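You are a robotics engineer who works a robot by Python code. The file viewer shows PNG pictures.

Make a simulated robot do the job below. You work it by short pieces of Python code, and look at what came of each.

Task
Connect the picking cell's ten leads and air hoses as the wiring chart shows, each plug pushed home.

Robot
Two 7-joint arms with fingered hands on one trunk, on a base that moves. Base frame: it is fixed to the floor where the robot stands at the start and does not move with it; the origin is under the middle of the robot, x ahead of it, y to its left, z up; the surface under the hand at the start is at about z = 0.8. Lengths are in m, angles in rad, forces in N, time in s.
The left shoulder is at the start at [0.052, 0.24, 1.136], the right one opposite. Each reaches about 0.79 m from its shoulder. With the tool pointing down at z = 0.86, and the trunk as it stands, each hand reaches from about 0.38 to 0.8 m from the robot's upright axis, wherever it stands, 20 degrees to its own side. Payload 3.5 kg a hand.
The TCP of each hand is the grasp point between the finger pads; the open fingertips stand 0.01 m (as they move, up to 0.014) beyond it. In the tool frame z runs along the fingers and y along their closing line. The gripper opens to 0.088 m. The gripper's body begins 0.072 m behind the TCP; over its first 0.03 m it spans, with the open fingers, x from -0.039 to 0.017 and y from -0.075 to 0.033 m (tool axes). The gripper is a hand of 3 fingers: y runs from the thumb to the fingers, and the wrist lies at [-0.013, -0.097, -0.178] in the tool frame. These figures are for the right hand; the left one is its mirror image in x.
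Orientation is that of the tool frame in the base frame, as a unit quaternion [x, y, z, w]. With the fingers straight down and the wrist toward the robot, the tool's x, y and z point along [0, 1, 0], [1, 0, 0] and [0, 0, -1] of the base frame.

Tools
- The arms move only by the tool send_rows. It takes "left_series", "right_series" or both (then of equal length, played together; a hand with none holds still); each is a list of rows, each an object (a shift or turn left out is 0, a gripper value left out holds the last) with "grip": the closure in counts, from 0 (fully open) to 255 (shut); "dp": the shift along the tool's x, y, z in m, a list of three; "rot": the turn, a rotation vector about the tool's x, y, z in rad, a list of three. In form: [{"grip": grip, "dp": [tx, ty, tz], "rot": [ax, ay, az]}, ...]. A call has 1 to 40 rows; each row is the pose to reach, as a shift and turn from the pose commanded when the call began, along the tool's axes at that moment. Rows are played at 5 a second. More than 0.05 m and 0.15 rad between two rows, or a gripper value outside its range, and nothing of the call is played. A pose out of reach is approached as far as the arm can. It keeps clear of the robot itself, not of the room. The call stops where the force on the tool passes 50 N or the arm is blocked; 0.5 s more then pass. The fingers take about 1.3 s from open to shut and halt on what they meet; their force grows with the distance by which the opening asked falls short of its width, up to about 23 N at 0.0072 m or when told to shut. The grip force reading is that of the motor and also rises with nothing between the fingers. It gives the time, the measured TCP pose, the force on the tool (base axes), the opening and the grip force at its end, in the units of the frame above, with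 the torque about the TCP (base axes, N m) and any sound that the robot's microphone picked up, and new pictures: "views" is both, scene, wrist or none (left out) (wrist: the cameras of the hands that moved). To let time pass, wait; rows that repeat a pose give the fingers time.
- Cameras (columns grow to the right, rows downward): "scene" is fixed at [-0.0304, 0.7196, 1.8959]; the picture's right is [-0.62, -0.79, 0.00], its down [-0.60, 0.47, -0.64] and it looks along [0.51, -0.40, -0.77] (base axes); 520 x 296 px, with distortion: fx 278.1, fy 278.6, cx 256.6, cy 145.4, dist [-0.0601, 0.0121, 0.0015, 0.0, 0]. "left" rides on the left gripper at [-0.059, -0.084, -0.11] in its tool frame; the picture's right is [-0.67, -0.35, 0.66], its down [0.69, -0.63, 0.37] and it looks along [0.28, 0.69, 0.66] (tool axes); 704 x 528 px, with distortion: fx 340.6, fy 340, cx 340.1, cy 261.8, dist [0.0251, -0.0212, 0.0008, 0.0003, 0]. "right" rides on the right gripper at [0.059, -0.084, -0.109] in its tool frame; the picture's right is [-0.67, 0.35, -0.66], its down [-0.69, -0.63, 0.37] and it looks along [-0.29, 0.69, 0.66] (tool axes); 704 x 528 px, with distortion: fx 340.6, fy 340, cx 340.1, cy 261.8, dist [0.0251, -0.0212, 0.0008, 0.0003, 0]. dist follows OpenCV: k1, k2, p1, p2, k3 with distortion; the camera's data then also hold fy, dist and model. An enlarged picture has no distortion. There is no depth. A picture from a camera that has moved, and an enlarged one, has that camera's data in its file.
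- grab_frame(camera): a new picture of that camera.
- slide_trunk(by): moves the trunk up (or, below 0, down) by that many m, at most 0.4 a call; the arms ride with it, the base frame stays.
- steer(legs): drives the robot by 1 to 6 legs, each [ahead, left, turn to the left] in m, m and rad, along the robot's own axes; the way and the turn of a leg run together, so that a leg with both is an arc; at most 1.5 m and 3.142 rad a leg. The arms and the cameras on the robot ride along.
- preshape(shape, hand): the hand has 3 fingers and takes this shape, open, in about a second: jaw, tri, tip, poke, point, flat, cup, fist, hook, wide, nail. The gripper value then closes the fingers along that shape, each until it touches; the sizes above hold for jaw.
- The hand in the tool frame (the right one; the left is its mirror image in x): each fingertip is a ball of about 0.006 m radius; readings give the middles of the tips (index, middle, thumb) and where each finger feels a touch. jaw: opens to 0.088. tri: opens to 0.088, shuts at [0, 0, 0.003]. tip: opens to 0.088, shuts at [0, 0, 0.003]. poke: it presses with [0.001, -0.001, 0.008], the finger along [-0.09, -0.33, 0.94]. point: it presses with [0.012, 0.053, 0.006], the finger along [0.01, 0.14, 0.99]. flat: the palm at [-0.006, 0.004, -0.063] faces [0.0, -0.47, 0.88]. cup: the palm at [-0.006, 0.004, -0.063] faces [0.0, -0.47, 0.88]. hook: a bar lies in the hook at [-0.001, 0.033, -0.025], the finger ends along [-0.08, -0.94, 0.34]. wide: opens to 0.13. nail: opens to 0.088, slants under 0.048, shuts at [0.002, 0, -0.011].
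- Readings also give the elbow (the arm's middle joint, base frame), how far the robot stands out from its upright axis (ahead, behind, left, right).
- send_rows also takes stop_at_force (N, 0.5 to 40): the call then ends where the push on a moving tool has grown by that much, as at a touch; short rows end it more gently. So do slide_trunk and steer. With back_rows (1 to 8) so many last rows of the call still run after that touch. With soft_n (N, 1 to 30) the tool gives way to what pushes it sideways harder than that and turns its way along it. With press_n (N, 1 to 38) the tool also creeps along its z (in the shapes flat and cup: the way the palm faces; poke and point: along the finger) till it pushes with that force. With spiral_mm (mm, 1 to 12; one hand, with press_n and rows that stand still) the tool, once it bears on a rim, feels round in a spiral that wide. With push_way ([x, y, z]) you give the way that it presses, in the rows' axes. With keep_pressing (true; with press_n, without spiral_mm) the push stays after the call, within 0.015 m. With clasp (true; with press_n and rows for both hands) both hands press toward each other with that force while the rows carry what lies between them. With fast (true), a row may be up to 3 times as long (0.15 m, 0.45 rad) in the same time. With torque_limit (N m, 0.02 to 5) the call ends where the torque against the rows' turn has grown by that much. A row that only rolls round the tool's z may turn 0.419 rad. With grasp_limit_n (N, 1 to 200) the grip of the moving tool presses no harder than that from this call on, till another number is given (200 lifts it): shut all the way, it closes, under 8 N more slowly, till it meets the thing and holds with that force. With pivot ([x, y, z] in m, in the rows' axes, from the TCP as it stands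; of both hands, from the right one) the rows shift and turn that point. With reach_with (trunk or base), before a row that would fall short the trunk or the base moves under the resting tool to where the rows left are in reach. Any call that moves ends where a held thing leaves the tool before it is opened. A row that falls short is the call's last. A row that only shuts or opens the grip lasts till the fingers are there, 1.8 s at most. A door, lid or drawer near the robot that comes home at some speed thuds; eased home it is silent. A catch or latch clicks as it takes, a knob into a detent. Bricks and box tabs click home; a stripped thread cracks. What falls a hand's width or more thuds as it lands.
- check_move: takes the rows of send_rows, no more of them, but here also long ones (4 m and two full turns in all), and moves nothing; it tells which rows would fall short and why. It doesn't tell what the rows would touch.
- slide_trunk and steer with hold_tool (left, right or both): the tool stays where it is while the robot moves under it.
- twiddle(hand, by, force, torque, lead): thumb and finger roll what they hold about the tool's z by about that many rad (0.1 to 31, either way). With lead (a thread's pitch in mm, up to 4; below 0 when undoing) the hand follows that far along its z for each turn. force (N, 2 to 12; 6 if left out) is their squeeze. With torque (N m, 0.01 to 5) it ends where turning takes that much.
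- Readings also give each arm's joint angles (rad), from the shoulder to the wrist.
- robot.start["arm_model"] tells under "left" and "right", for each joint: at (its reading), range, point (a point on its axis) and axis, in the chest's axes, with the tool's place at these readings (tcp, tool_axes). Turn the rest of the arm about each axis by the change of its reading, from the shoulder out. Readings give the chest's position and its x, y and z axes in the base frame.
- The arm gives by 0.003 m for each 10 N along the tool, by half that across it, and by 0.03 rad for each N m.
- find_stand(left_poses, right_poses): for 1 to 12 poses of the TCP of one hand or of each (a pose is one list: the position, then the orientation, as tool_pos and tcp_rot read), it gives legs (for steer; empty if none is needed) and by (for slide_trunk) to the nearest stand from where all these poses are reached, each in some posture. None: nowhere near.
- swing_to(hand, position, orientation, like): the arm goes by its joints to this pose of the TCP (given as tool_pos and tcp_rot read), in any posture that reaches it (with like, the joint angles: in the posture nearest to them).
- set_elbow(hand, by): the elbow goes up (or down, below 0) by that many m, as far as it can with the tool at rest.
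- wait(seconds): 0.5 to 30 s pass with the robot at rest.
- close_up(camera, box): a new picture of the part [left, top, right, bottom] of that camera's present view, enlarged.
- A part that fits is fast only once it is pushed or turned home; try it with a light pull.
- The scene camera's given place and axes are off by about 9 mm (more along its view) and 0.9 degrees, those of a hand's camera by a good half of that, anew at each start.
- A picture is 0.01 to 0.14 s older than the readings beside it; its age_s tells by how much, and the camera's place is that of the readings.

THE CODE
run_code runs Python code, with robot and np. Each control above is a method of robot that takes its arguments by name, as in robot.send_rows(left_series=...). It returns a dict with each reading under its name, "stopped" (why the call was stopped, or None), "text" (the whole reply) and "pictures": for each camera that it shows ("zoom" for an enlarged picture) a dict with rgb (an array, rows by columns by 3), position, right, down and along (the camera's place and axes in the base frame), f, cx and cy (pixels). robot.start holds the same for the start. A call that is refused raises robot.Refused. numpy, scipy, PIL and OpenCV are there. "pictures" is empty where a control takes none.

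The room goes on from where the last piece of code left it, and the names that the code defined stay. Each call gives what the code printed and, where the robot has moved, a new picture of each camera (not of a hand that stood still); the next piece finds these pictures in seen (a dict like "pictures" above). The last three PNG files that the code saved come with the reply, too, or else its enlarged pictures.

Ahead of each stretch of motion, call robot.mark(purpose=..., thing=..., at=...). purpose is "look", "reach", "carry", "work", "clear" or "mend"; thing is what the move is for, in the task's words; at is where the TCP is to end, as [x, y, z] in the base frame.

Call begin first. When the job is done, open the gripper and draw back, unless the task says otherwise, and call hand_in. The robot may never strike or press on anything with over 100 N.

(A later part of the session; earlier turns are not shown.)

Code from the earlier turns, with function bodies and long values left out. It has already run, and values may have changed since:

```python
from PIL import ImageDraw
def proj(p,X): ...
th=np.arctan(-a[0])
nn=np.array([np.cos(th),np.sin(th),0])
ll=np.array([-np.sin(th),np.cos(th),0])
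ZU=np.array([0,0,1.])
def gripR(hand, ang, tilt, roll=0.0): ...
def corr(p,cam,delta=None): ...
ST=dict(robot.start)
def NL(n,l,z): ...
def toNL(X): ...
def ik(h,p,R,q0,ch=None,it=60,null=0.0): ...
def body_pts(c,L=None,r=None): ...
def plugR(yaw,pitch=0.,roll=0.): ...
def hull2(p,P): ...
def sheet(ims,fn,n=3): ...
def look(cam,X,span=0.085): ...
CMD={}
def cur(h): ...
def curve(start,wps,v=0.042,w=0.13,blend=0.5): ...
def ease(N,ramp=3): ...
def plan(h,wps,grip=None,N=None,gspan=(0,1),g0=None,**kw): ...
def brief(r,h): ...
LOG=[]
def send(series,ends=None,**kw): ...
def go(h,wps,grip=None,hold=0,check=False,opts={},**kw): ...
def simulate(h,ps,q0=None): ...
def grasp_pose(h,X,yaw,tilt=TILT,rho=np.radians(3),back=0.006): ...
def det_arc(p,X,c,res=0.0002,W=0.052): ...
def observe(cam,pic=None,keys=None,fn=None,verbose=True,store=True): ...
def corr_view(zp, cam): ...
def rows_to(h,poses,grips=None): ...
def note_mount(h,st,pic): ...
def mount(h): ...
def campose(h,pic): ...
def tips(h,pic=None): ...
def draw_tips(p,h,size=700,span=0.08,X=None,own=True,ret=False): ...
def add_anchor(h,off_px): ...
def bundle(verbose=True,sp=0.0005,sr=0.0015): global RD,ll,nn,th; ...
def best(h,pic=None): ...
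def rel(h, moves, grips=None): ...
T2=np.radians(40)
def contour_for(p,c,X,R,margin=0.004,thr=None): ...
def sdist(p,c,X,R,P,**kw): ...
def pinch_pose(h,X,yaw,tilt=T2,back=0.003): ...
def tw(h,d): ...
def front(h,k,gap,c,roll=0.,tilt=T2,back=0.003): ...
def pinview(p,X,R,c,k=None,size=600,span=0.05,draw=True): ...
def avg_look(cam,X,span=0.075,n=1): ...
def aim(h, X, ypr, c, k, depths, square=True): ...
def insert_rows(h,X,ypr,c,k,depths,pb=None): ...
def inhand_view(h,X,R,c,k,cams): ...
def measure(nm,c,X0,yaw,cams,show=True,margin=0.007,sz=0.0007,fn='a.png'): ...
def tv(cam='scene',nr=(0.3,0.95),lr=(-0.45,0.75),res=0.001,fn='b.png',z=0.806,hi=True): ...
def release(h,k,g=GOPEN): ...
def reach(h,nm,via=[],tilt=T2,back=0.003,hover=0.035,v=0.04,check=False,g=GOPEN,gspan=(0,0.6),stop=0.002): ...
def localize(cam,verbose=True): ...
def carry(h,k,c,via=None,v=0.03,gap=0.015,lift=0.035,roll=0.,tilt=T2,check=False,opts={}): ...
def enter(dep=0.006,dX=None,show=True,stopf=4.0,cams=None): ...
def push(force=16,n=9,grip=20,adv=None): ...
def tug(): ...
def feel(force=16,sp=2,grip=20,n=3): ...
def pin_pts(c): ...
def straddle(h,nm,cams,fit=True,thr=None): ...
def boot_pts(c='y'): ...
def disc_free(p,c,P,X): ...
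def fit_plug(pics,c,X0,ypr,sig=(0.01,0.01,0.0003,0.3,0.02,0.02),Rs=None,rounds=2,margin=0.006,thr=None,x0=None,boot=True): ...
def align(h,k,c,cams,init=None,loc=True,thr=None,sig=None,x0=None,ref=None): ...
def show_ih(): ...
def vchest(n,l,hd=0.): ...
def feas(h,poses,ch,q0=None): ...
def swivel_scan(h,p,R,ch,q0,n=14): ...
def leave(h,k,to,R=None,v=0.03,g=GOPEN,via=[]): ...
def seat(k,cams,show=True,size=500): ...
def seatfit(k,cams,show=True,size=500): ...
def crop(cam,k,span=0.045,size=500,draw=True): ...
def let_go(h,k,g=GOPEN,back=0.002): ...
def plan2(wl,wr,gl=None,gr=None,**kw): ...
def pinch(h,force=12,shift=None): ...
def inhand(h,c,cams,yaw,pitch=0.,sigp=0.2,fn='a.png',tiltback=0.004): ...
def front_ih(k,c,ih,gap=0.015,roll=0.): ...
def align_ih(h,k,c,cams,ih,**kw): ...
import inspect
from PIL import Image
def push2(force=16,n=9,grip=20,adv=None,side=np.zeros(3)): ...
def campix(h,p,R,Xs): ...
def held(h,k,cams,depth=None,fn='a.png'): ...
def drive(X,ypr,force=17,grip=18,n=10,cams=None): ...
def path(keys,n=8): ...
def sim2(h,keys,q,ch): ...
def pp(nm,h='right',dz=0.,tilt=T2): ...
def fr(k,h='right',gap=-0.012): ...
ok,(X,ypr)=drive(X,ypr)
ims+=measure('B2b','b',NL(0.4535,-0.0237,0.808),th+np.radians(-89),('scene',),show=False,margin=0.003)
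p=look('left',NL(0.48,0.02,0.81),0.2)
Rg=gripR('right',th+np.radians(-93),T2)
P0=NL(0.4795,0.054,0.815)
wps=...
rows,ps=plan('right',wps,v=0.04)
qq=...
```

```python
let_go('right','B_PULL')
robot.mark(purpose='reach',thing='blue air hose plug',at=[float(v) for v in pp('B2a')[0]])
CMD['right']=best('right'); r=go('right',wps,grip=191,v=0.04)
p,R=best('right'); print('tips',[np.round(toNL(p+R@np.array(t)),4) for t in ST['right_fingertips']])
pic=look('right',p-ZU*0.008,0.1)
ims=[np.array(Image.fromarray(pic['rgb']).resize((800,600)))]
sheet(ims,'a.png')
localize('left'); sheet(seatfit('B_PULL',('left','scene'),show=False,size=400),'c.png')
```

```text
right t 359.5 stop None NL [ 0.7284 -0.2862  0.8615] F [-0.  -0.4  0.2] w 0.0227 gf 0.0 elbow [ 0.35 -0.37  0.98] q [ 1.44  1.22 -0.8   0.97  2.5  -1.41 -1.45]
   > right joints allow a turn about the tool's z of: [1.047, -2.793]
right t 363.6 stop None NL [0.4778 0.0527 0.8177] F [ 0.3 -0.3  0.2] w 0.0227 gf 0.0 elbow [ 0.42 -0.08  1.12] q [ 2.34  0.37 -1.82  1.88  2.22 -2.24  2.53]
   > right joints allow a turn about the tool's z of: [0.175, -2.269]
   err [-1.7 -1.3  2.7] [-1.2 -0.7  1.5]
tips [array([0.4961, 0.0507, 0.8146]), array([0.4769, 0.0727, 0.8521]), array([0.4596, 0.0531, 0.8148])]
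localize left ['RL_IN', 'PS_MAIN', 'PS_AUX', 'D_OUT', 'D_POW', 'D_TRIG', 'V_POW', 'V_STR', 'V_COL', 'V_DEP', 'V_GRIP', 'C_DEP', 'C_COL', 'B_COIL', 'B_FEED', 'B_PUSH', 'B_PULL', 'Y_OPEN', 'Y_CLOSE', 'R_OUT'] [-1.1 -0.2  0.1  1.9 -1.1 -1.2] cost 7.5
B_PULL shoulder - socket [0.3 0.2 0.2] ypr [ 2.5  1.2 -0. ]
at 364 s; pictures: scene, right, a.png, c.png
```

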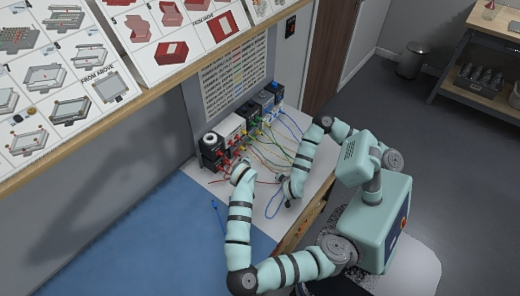

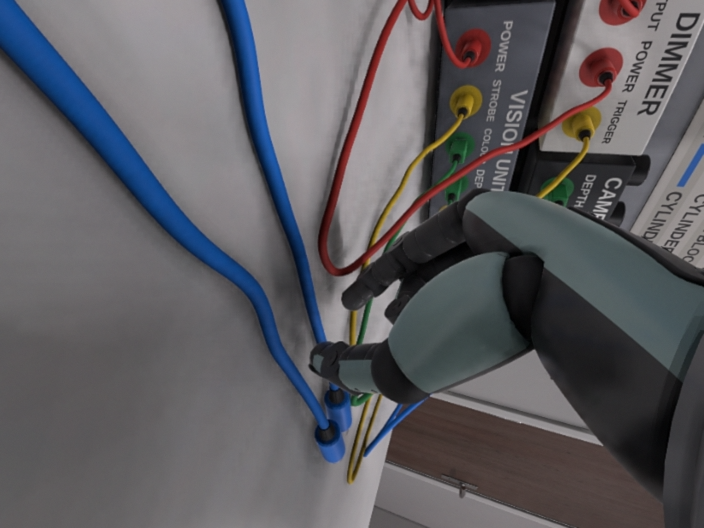

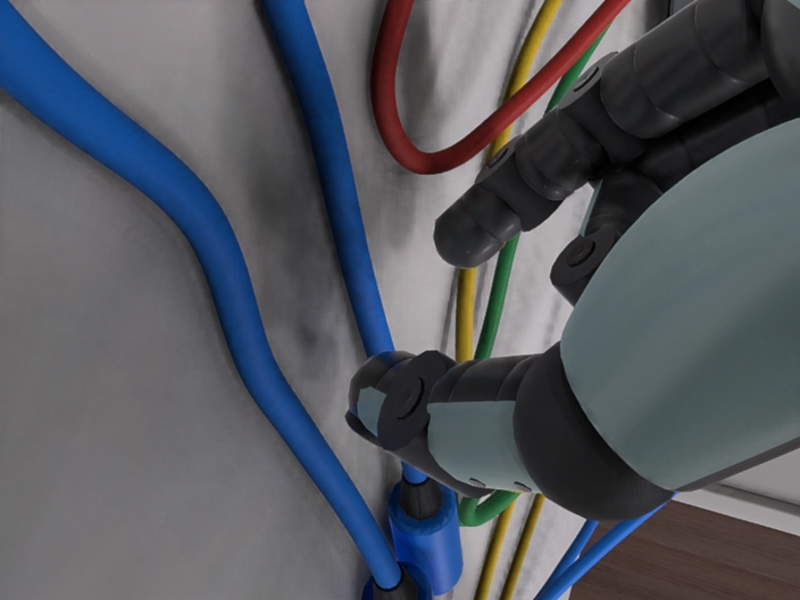

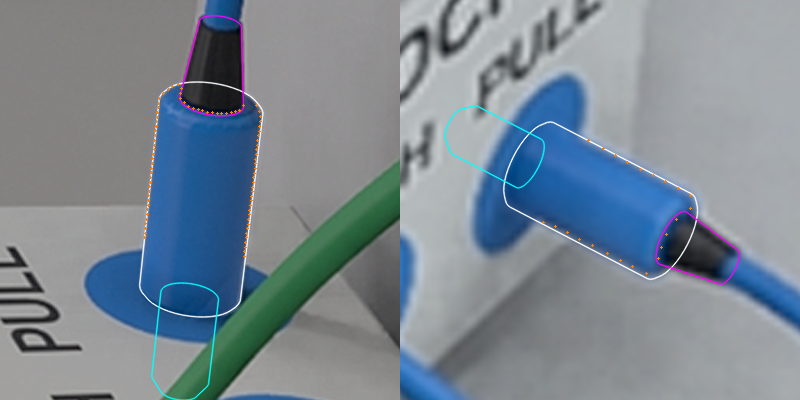

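```python
t0=toNL(p+R@np.array(ST['right_fingertips'][2]))
pts=[(0.4615,0.0535,0.8125),(0.462,0.052,0.8083),(0.460,0.043,0.808),(0.454,0.030,0.808),(0.447,0.018,0.808),(0.4455,0.008,0.808),(0.4465,-0.002,0.808),(0.449,-0.0105,0.808)]
mv=[nn*(a-t0[0])+ll*(b-t0[1])+ZU*(c_-t0[2]) for a,b,c_ in pts]
r=send({'right':rel('right',mv)},stop_at_force=8)
sh=straddle('right','B2a',('right',)); print(toNL(sh)*1000)
p,R=best('right'); pic=look('right',p-ZU*0.003,0.1); sheet([np.array(Image.fromarray(pic['rgb']).resize((800,600)))],'c.png')
```

```text
right t 367.0 stop None NL [ 0.4694 -0.0098  0.8095] F [-0.7  1.5  4. ] w 0.0225 gf 0.1 elbow [ 0.42 -0.13  1.12] q [ 2.32  0.54 -1.87  2.11  2.15 -2.23  2.6 ]
   > right_touch: [[0.0016, 0.0187, 0.0097], -, [0.0034, -0.0219, 0.0099]]
   > right joints allow a turn about the tool's z of: [0.524, -2.443]
refit [ 0.4699 -0.0176  0.8079] -95.4
tips vs plug [[-6.1, 15.8, -0.1], [-4.4, -20.9, -0.2]] hand yaw -93.1
[ 2.1547 -4.4397  0.    ]
at 367 s; pictures: scene, right, a.png, c.png
```

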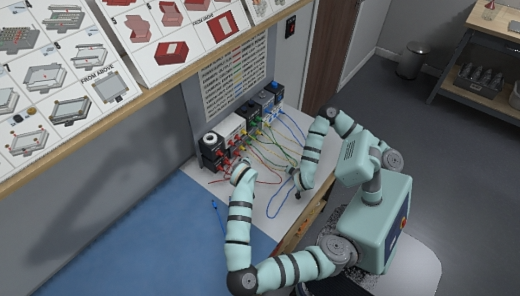

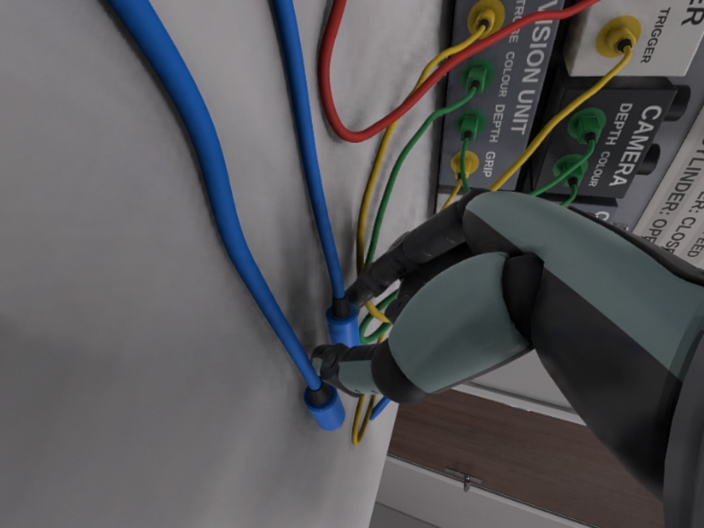

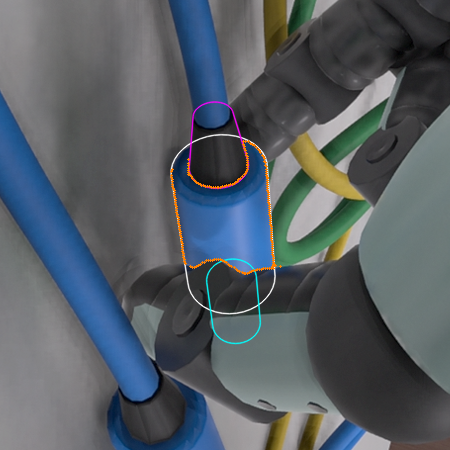

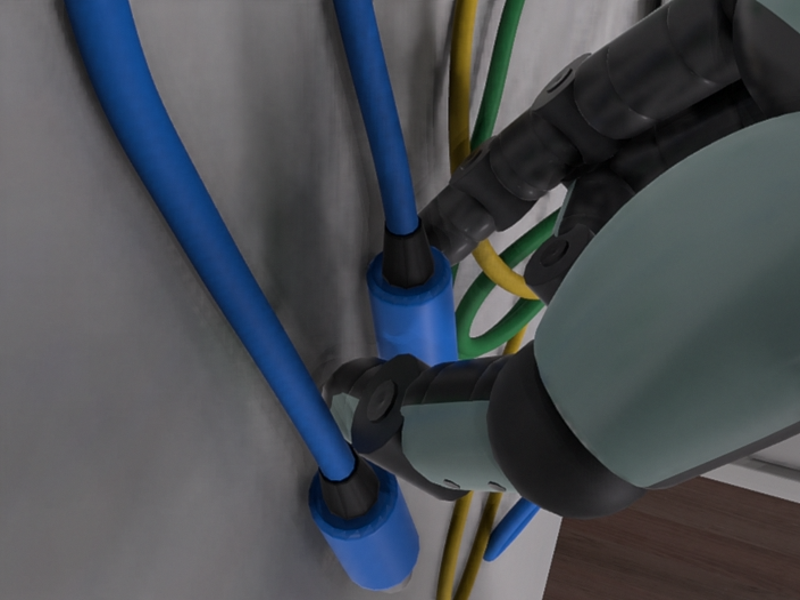

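```python
robot.mark(purpose='reach',thing='blue air hose plug',at=[float(v) for v in NL(0.4705,-0.0115,0.81)])
r=pinch('right',shift=nn*0.0012-ll*0.0012)
via=[(NL(0.54,-0.09,0.915),gripR('right',th-0.9,T2)),(NL(0.585,-0.205,0.905),gripR('right',th-0.3,T2)),(NL(0.66,-0.207,0.855),gripR('right',th-0.03,T2))]
carry('right','B_FEED','b',via=via,gap=0.018,lift=0.045,check=True)
CMD['right']=p0,R0=best('right'); rows,ps=plan('right',[(p0+ZU*0.045,R0)]+via+[front('right','B_FEED',0.018,'b')],v=0.03); CMD.pop('right')
qq=np.array(ST['right_joint angles']); o=[]
for p_,R_ in ps:
    qq,e,el=ik('right',p_,R_,qq); o.append((qq[3],el[2],e))
print(np.max(o,0),np.min(o,0))
p,R=best('right'); pic=look('right',p-ZU*0.003,0.1); sheet([np.array(Image.fromarray(pic['rgb']).resize((800,600)))],'c.png')
```

```text
right t 369.5 stop None NL [ 0.4706 -0.0113  0.8094] F [ 0.7 -1.1  3.5] w 0.0159 gf 12.4 elbow [ 0.43 -0.13  1.12] q [ 2.32  0.54 -1.87  2.11  2.14 -2.23  2.6 ]
   > left_mean force: [-0.1, -0.19, 0.05]
   > right_mean force: [0.2, -0.17, 2.19]
   > right_touch: [[0.0025, 0.0095, 0.0044], -, [0.0003, -0.0073, 0.0017]]
   > right joints allow a turn about the tool's z of: [0.524, -2.443]
tips [[0.0009, 0.0107, 0.0023], [-0.0071, -0.0017, -0.0494], [-0.0003, -0.0108, 0.0009]]
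18 rows; every row is in reach
right fingertips at the last pose, as now bent (base frame): [[0.733, -0.005, 0.834], [0.71, -0.025, 0.878], [0.738, -0.027, 0.835]]
(array([ 1.4597,  1.3296, -1.0662,  1.4359,  2.3166, -0.846 , -1.39  ]), np.float64(0.0001770134560402233), array([ 0.3336, -0.3886,  0.9944]))
[2.3991 1.1455 0.0002] [1.4359 0.9944 0.    ]
at 370 s; pictures: scene, right, c.png
```

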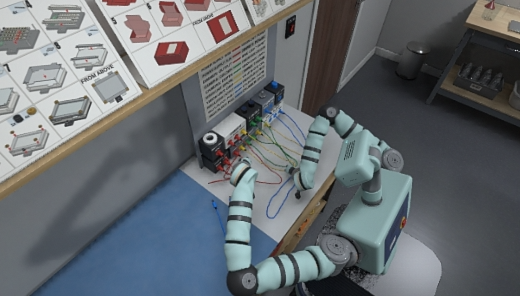

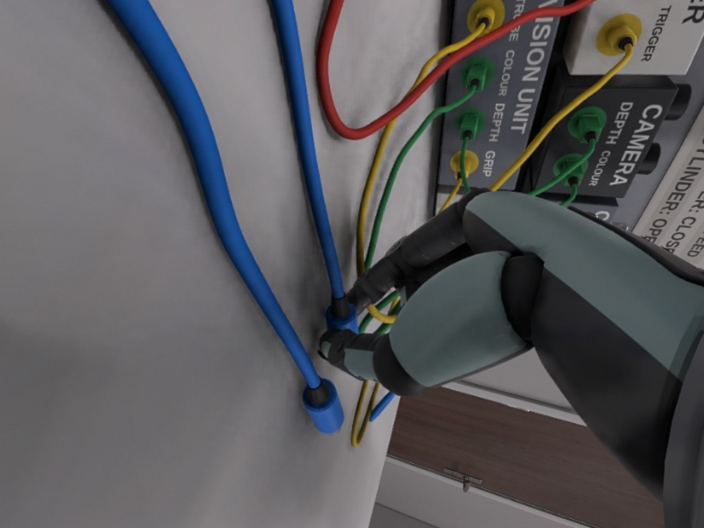

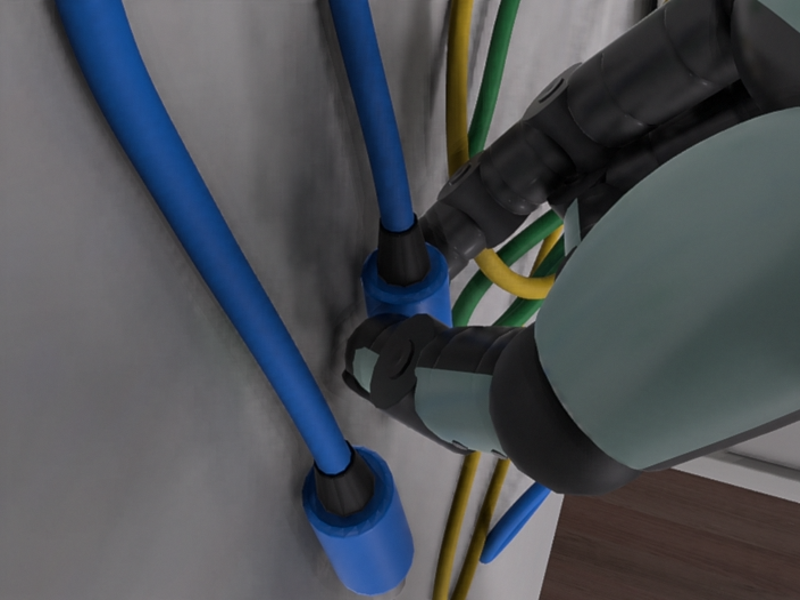

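```python
r=carry('right','B_FEED','b',via=via,gap=0.018,lift=0.045)
tv(lr=(-0.42,0.55),nr=(0.33,0.95))
p,R=best('right')
align('right','B_FEED','b',('right','scene','left'),init=(p+nn*0.006-ZU*0.001,(th,0,0)),sig=(0.003,0.002,0.002,0.06,0.15,0.01))
```

```text
right t 373.6 stop stopped in row 18 (right hand): the held thing left the tool; the commanded pose is now the measured one NL [ 0.6912 -0.202   0.8429] F [0.3 0.3 0.4] w 0.0 gf 3.7 elbow [ 0.31 -0.4   1.  ] q [ 1.45  1.41 -1.07  1.53  2.33 -0.82 -1.36]
   > right joints allow a turn about the tool's z of: [0.524, -3.491]
   > stopped in row 18 (right hand): the held thing left the tool; the commanded pose is now the measured one
   err [-17.5  -6.4   4.6] [  6.8   9.2 -10.5]
localize right ['RL_IN', 'PS_MAIN', 'PS_AUX', 'V_POW', 'V_STR', 'V_COL', 'B_FEED', 'B_PUSH', 'Y_OPEN', 'Y_CLOSE'] [ 0.1  0.9 -0.3  0.3  0.5 -0.4] cost 7.3
localize left ['RL_IN', 'PS_MAIN', 'PS_AUX', 'D_OUT', 'D_POW', 'D_TRIG', 'V_POW', 'V_STR', 'V_COL', 'V_DEP', 'V_GRIP', 'C_DEP', 'C_COL', 'B_COIL', 'B_FEED', 'B_PUSH', 'B_PULL', 'Y_OPEN', 'Y_CLOSE', 'R_OUT'] [-1.2  1.6 -0.1  0.8 -0.9 -2.3] cost 10.4
in hand: centre-TCP [ 6. -0. -1.] ypr [0. 0. 0.] tip-socket [-32.9  -5.8   3. ]
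at 374 s; pictures: scene, right, b.png, a.png
```

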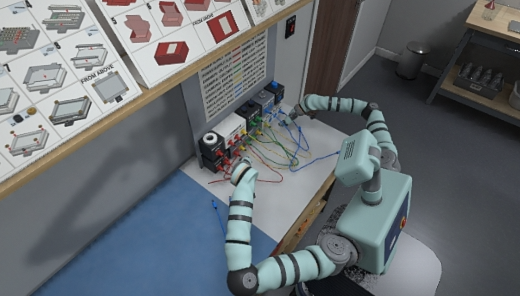

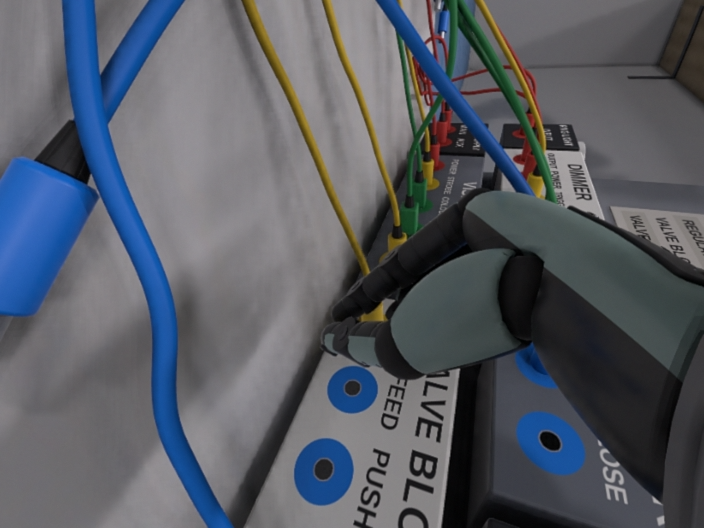

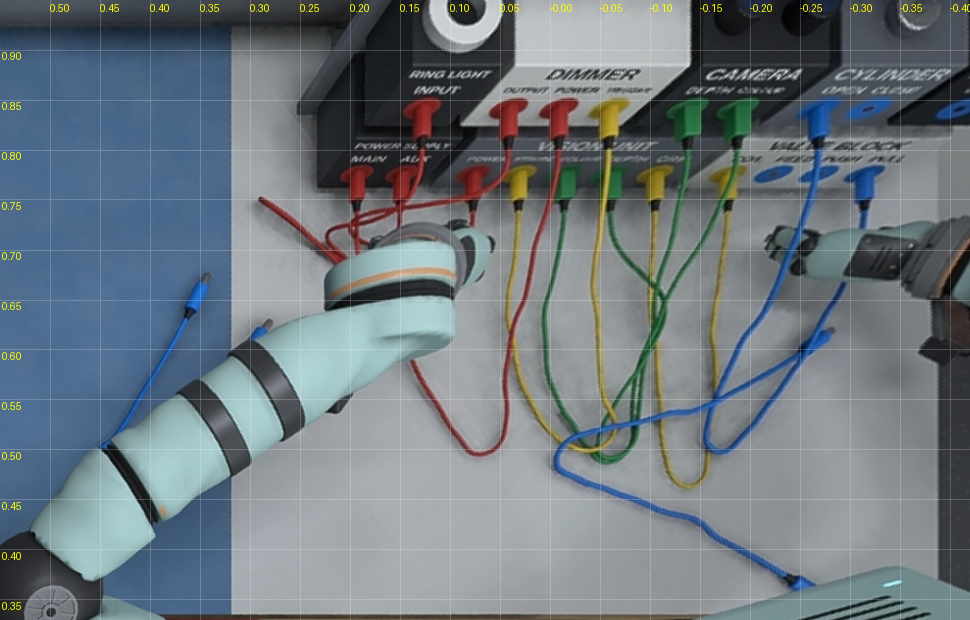

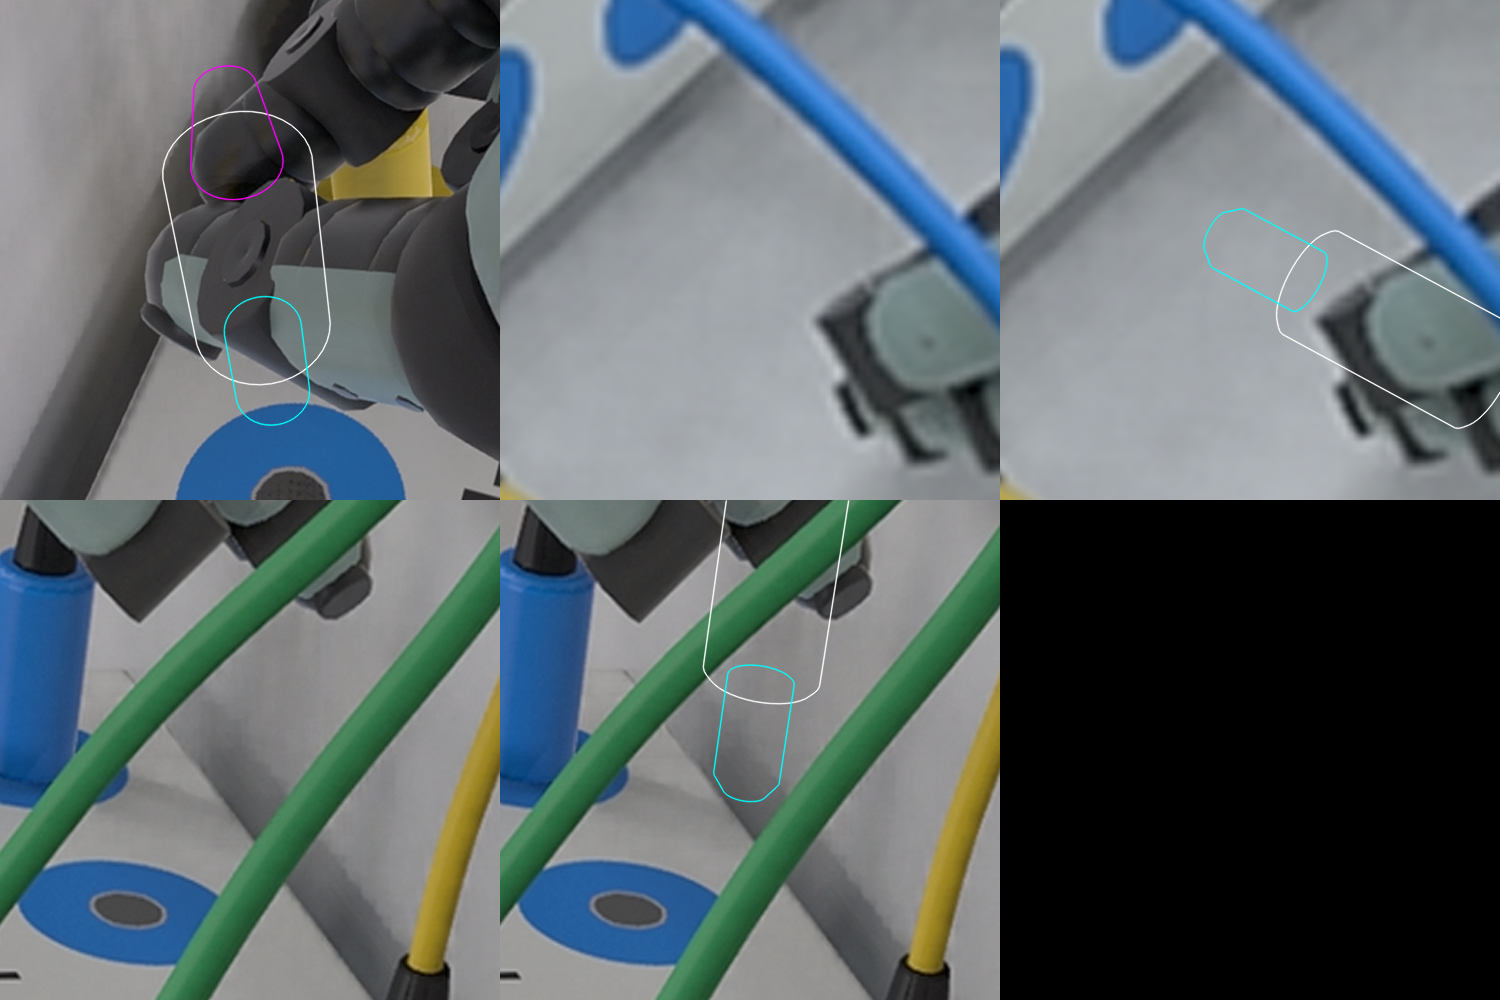

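```python
print(LOG[-1]['text'][:400])
tv(lr=(-0.40,0.05),nr=(0.30,0.70),res=0.0004)
ims=measure('B2a','b',NL(0.606,-0.266,0.808),th+np.radians(-60),('scene','left'),show=False,sz=0.002)
for cm,sp in (('scene',0.12),('left',0.12)):
    for X in (NL(0.6,-0.255,0.808),NL(0.365,-0.25,0.808)):
        pic=look(cm,X,sp)
        if pic is not None: ims.append(np.array(Image.fromarray(pic['rgb']).resize((int(400*pic['rgb'].shape[1]/pic['rgb'].shape[0]),400)))[:, :][:,(int(400*pic['rgb'].shape[1]/pic['rgb'].shape[0])-400)//2:][:,:400])
sheet(ims,'a.png',3)
```

```text
clock: 373.6
left_tool_pos: [0.5096, 0.4007, 1.0324]
left_tcp_rot: [0.923, 0.179, 0.336, -0.063]
left_ft_force: [0.1, -0.5, 0.8]
left_ft_torque: [-0.03, -0.01, 0.02]
left_width: 0.0231
left_gripper_force: 0.1
left_shape: tip
left_fingertips: [[-0.0001, 0.0163, 0.0023], [0.007, -0.0032, -0.0395], [-0.0003, -0.0169, 0.0017]]
left_joint angles: [1.927, 1.522, -1.028, 1.977, 2.046, -1.124, -0.332]
lef
B2a NL [ 0.6034 -0.2586  0.8108] yaw rel -40.2
at 374 s; pictures: b.png, a.png
```

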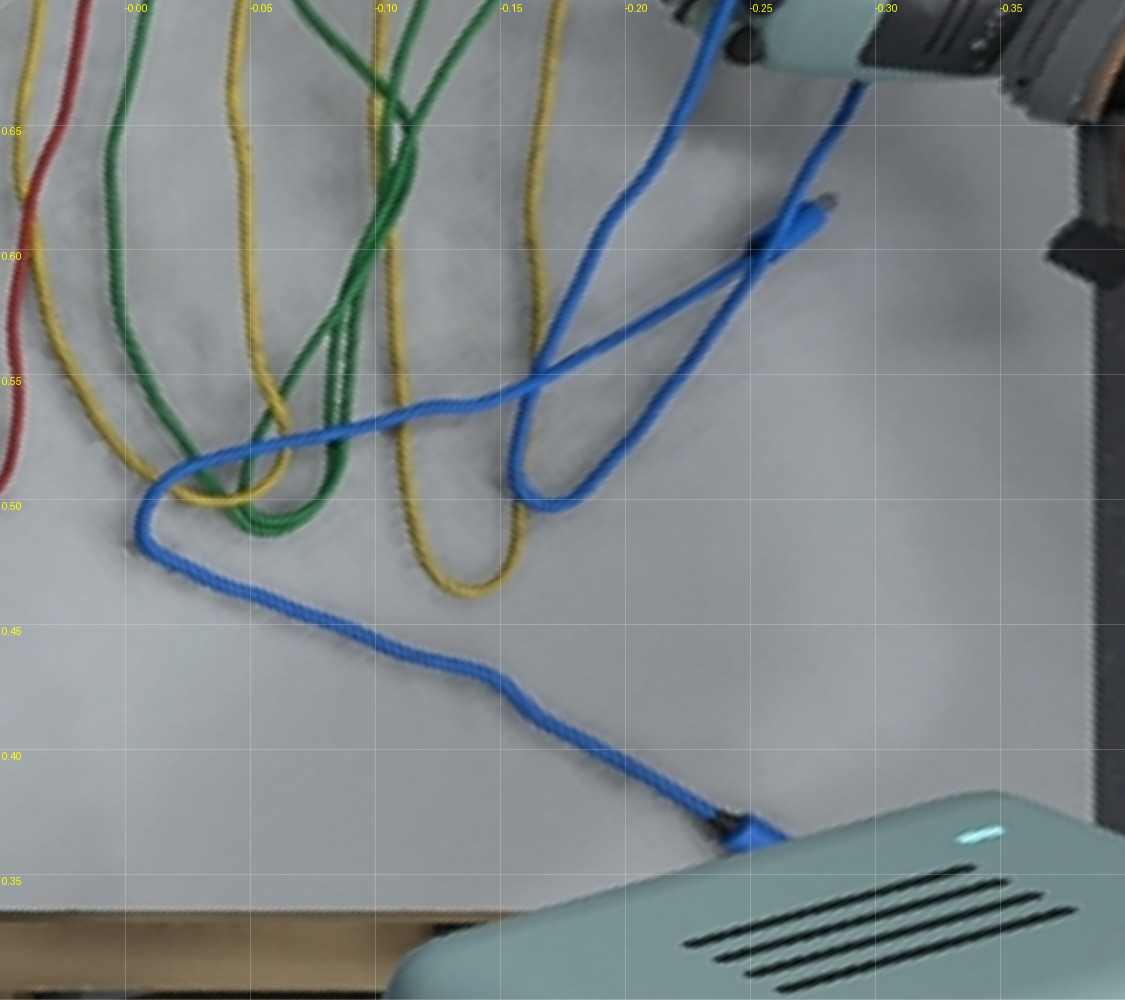

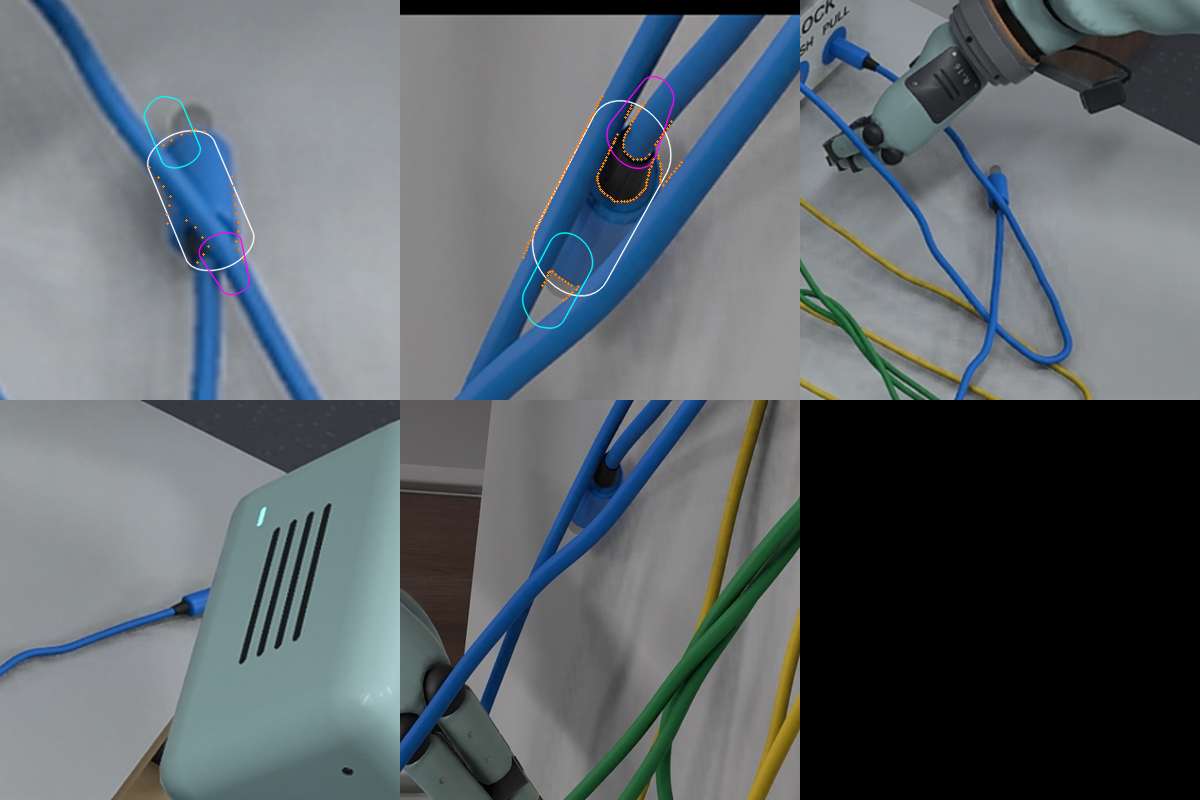

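```python
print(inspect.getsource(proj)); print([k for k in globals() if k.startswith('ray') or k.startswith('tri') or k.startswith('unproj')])
localize('right',verbose=False)
picr=corr_view(robot.grab_frame(camera='right')['pictures']['right'],'right') if False else corr(robot.grab_frame(camera='right')['pictures']['right'],'right')
pics_=corr(robot.grab_frame(camera='scene')['pictures']['scene'],'scene')
from scipy.optimize import least_squares
def pixray(pic,uv):
    f=lambda a: proj(pic,pic['position']+pic['along']+a[0]*pic['right']+a[1]*pic['down'])[0]-uv
    a=least_squares(f,[0,0]).x; d=pic['along']+a[0]*pic['right']+a[1]*pic['down']; return pic['position'],d/np.linalg.norm(d)
def onplane(pic,uv,A,B,C):
    o,d=pixray(pic,np.array(uv,float)); n_=np.cross(B-A,C-A); return o+d*((A-o)@n_)/(d@n_)
S0=pics_['position']
A,B=NL(0.5945,-0.246,0.806),NL(0.549,-0.166,0.806)
for uv in [(20,250),(52,180),(82,128),(115,82),(140,40),(168,2)]: print('B2',uv,np.round(toNL(onplane(picr,uv,S0,A,B)),4))
A,B=NL(0.63,-0.275,0.806),NL(0.56,-0.229,0.806)
for uv in [(78,2),(85,90),(110,180),(150,265)]: print('PULL',uv,np.round(toNL(onplane(picr,uv,S0,A,B)),4))
A,B=NL(0.65,-0.22,0.806),NL(0.56,-0.168,0.806)
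for uv in [(388,2),(440,85),(490,148)]: print('OPEN',uv,np.round(toNL(onplane(picr,uv,S0,A,B)),4))
Image.fromarray(picr['rgb']).resize((1056,792)).save('a.png')
```

```text
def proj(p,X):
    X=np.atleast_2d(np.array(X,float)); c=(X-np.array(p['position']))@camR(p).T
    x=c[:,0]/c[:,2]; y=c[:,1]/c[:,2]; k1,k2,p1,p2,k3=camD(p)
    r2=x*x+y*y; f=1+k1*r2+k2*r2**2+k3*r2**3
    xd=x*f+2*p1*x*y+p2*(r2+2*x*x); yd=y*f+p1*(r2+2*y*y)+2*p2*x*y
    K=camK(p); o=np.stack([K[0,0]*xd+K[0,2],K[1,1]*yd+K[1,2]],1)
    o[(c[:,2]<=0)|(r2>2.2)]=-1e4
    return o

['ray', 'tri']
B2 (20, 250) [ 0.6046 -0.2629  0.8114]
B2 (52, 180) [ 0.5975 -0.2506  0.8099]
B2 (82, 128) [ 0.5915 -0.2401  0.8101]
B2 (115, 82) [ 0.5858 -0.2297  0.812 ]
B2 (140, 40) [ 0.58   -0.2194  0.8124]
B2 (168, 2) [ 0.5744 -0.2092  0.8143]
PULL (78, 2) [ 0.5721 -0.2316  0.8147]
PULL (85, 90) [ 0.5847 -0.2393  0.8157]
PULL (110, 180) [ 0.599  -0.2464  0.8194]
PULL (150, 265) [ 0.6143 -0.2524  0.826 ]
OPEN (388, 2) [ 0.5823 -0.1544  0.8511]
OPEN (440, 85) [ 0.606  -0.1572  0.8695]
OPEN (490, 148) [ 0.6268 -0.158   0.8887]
at 374 s; pictures: a.png
```

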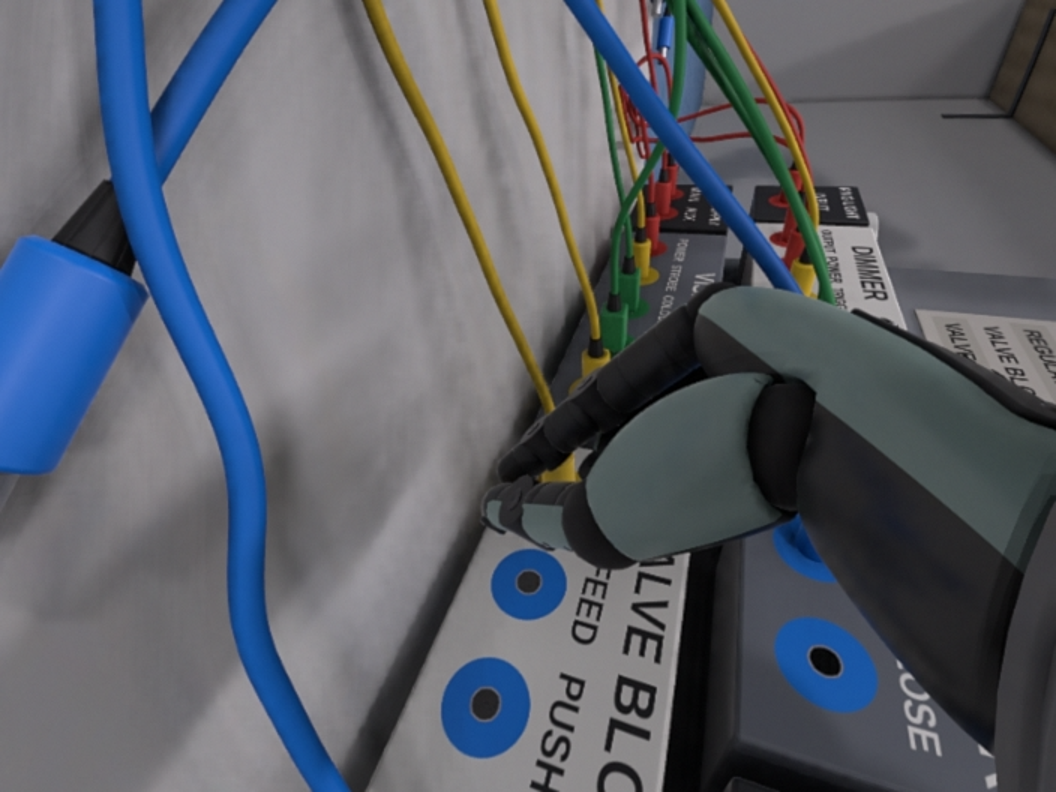

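```python
h='right'; TH=np.radians(28); Rh=gripR(h,th+np.radians(-54),TH); HP=NL(0.569,-0.1995,0.8155)
pt=HP-Rh@np.array([0,0,0.0025])-ZU*0.0015
CMD[h]=p0,R0=best(h)
wps=[(NL(0.63,-0.212,0.865),gripR(h,th-0.35,np.radians(35))),(pt+ZU*0.028,Rh),(pt+ZU*0.001,Rh)]
rows,ps=plan(h,wps,grip=204,gspan=(0,0.6),v=0.03); print(len(rows),robot.check_move(right_series=rows)['text'],simulate(h,ps))
robot.mark(purpose='mend',thing='blue air hose that slipped from the fingers',at=[float(v) for v in pt])
r=send({h:rows},{h:ps[-1]})
localize('right',verbose=False); localize('left',verbose=False)
p,R=best(h); tips=[p+R@np.array(t) for t in ST['right_fingertips']]; print('tips',[np.round(toNL(t),4) for t in tips])
def marked(cm,Xc,span,pts,size=600):
    pic=corr_view(look(cm,Xc,span),cm); I=Image.fromarray(pic['rgb']); d=ImageDraw.Draw(I)
    for X_,col in pts:
        u,v=proj(pic,X_)[0]; d.line([(u-5,v),(u+5,v)],fill=col); d.line([(u,v-5),(u,v+5)],fill=col)
    W,H=I.size; return np.array(I.crop(((W-H)//2,0,(W+H)//2,H)).resize((size,size)))
mid=(tips[0]+tips[2])/2
sheet([marked(cm,HP,0.09,[(HP,(255,255,0)),(mid,(255,0,0)),(tips[0],(0,255,0)),(tips[2],(0,255,0))]) for cm in ('right','scene','left')],'a.png')
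```

```text
10 every row is in reach
right fingertips at the last pose, as now bent (base frame): [[0.605, -0.048, 0.813], [0.588, -0.047, 0.855], [0.597, -0.058, 0.815]] (array([ 1.6345,  1.6029, -1.3603,  2.2495,  1.1567, -1.1334,  0.871 ]), np.float64(0.00011280165014464729), array([ 0.2776, -0.419 ,  1.0463]))
right t 376.7 stop None NL [ 0.5693 -0.1979  0.8173] F [ 0.8  0.5 -0.6] w 0.0182 gf 0.0 elbow [ 0.27 -0.42  1.04] q [ 1.57  1.6  -1.3   2.25  1.15 -1.13  0.86]
   > right joints allow a turn about the tool's z of: [1.222, -4.712]
   err [1.  0.7 0.1] [-2.2 -1.7  7.5]
tips [array([ 0.5823, -0.1907,  0.8145]), array([ 0.5603, -0.1893,  0.8564]), array([ 0.5603, -0.2077,  0.8153])]
Traceback (most recent call last):
  File "code166", line 17, in <module>
    sheet([marked(cm,HP,0.09,[(HP,(255,255,0)),(mid,(255,0,0)),(tips[0],(0,255,0)),(tips[2],(0,255,0))]) for cm in ('right','scene','left')],'a.png')
           ~~~~~~^^^^^^^^^^^^^^^^^^^^^^^^^^^^^^^^^^^^^^^^^^^^^^^^^^^^^^^^^^^^^^^^^^^^^^^^^^^^^^^^^^^^^^^
  File "code166", line 12, in marked
    pic=corr_view(look(cm,Xc,span),cm); I=Image.fromarray(pic['rgb']); d=ImageDraw.Draw(I)
  File "code21", line 6, in corr_view
    if np.allclose(v['pic']['position'],zp['raw']['position'],atol=1e-6) and 'd' in v: return corr(zp['raw'],cam,DELTA[cam]+v['d'])
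                                        ~~^^^^^^^
TypeError: 'NoneType' object is not subscriptable
at 377 s; pictures: scene, right, 3456_zoom.png, 3459_zoom.png, 3461_zoom.png
```

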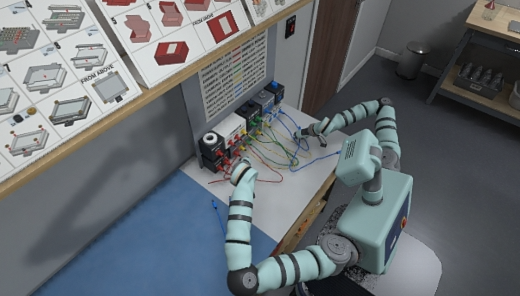

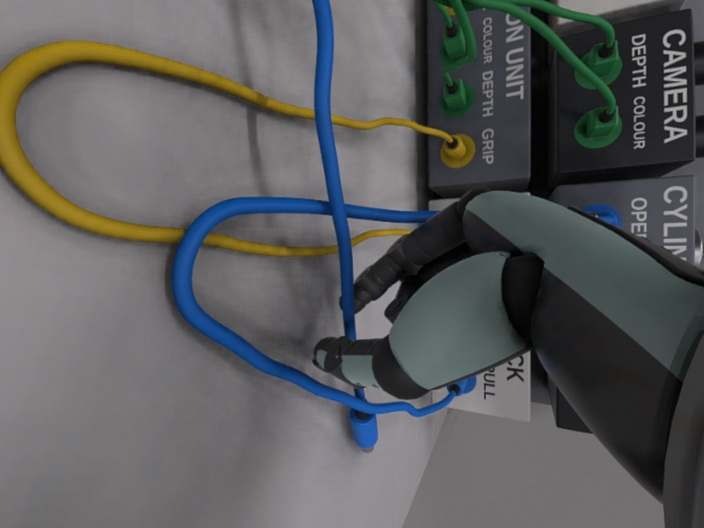

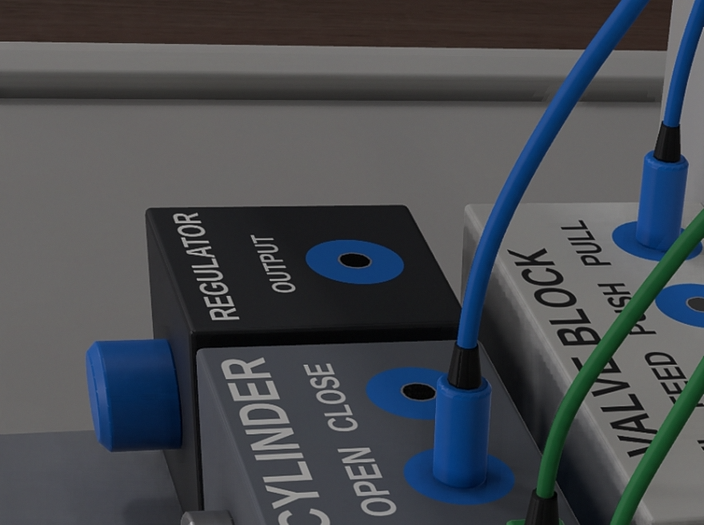

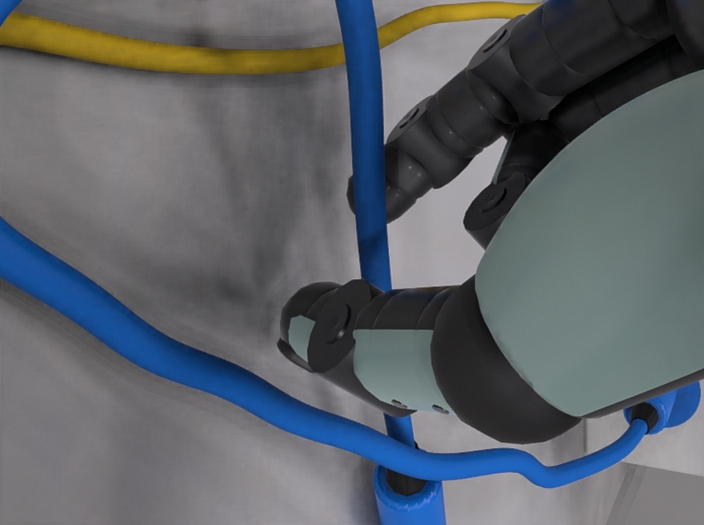

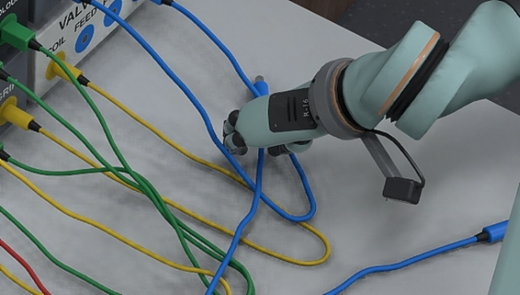

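```python
picr=corr_view(corr(robot.grab_frame(camera='right')['pictures']['right'],'right'),'right')
A,B=NL(0.5945,-0.246,0.806),NL(0.549,-0.166,0.806)
for uv in [(337,205),(345,260),(348,300),(350,335),(359,395)]: print('B2',uv,np.round(toNL(onplane(picr,uv,S0,A,B)),4))
print(proj(picr,np.array([tips[0],tips[2],mid,HP])))
sheet([marked(cm,HP,0.12,[(HP,(255,255,0)),(mid,(255,0,0)),(tips[0],(0,255,0)),(tips[2],(0,255,0)),(A,(255,0,255)),(B,(255,0,255))]) for cm in ('right','scene')],'a.png')
```

```text
B2 (337, 205) [ 0.5417 -0.1497  0.8282]
B2 (345, 260) [ 0.5525 -0.1691  0.8256]
B2 (348, 300) [ 0.5617 -0.1858  0.8221]
B2 (350, 335) [ 0.5711 -0.2028  0.8182]
B2 (359, 395) [ 0.5908 -0.2383  0.8132]
[[352.5025 303.2376]
 [332.8183 352.0009]
 [343.2928 326.0407]
 [342.1559 327.9379]]
at 377 s; pictures: a.png
```

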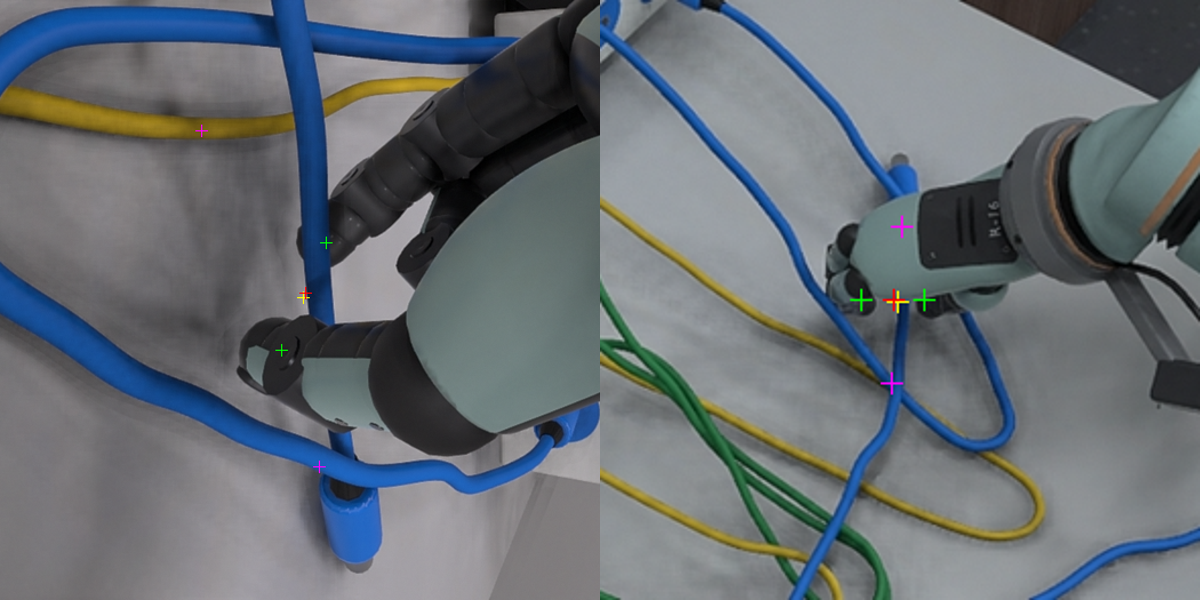

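```python
d=ZU*0.0028+plugR(th+np.radians(-54))@np.array([0,-0.002,0])
r=send({h:rel(h,[d*0.8,d,d,d,d],[204,220,240,255,255])},grasp_limit_n=10)
print(ST['right_fingertips'])
p,R=best(h); pic=look('right',p,0.1); sheet([np.array(Image.fromarray(pic['rgb']).resize((800,600)))],'c.png')
if 'right_touch' in r['text'] and ST['right_width']>0.0008 or True:
    CMD[h]=p,R
    wps=[(NL(0.581,-0.196,0.8185),gripR(h,th+np.radians(-30),TH)),(NL(0.594,-0.203,0.817),gripR(h,th+np.radians(-4),TH))]
    rows,ps=plan(h,wps,N=10); print(len(rows),robot.check_move(right_series=rows)['text'],simulate(h,ps)); CMD.pop(h)
```

```text
right t 378.8 stop None NL [ 0.5687 -0.1979  0.8193] F [ 0.8  0.5 -0.3] w 0.0 gf 5.4 elbow [ 0.27 -0.42  1.05] q [ 1.58  1.61 -1.3   2.26  1.16 -1.14  0.86]
   > left_mean force: [-0.12, 0.07, -0.14]
   > right_mean force: [-0.19, -0.04, 0.02]
   > right joints allow a turn about the tool's z of: [1.222, -4.712]
[[0.0006, 0.0053, 0.0041], [-0.0072, -0.0034, -0.039], [0.0002, -0.0073, 0.0039]]
10 every row is in reach
right fingertips at the last pose, as now bent (base frame): [[0.624, -0.047, 0.812], [0.612, -0.057, 0.858], [0.628, -0.057, 0.813]] (array([ 1.5154,  1.6254, -1.2883,  1.8617,  2.3047, -0.7322, -1.1422]), np.float64(1.9960233770847702e-06), array([ 0.2674, -0.4262,  1.0415]))
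at 379 s; pictures: scene, right, c.png
```

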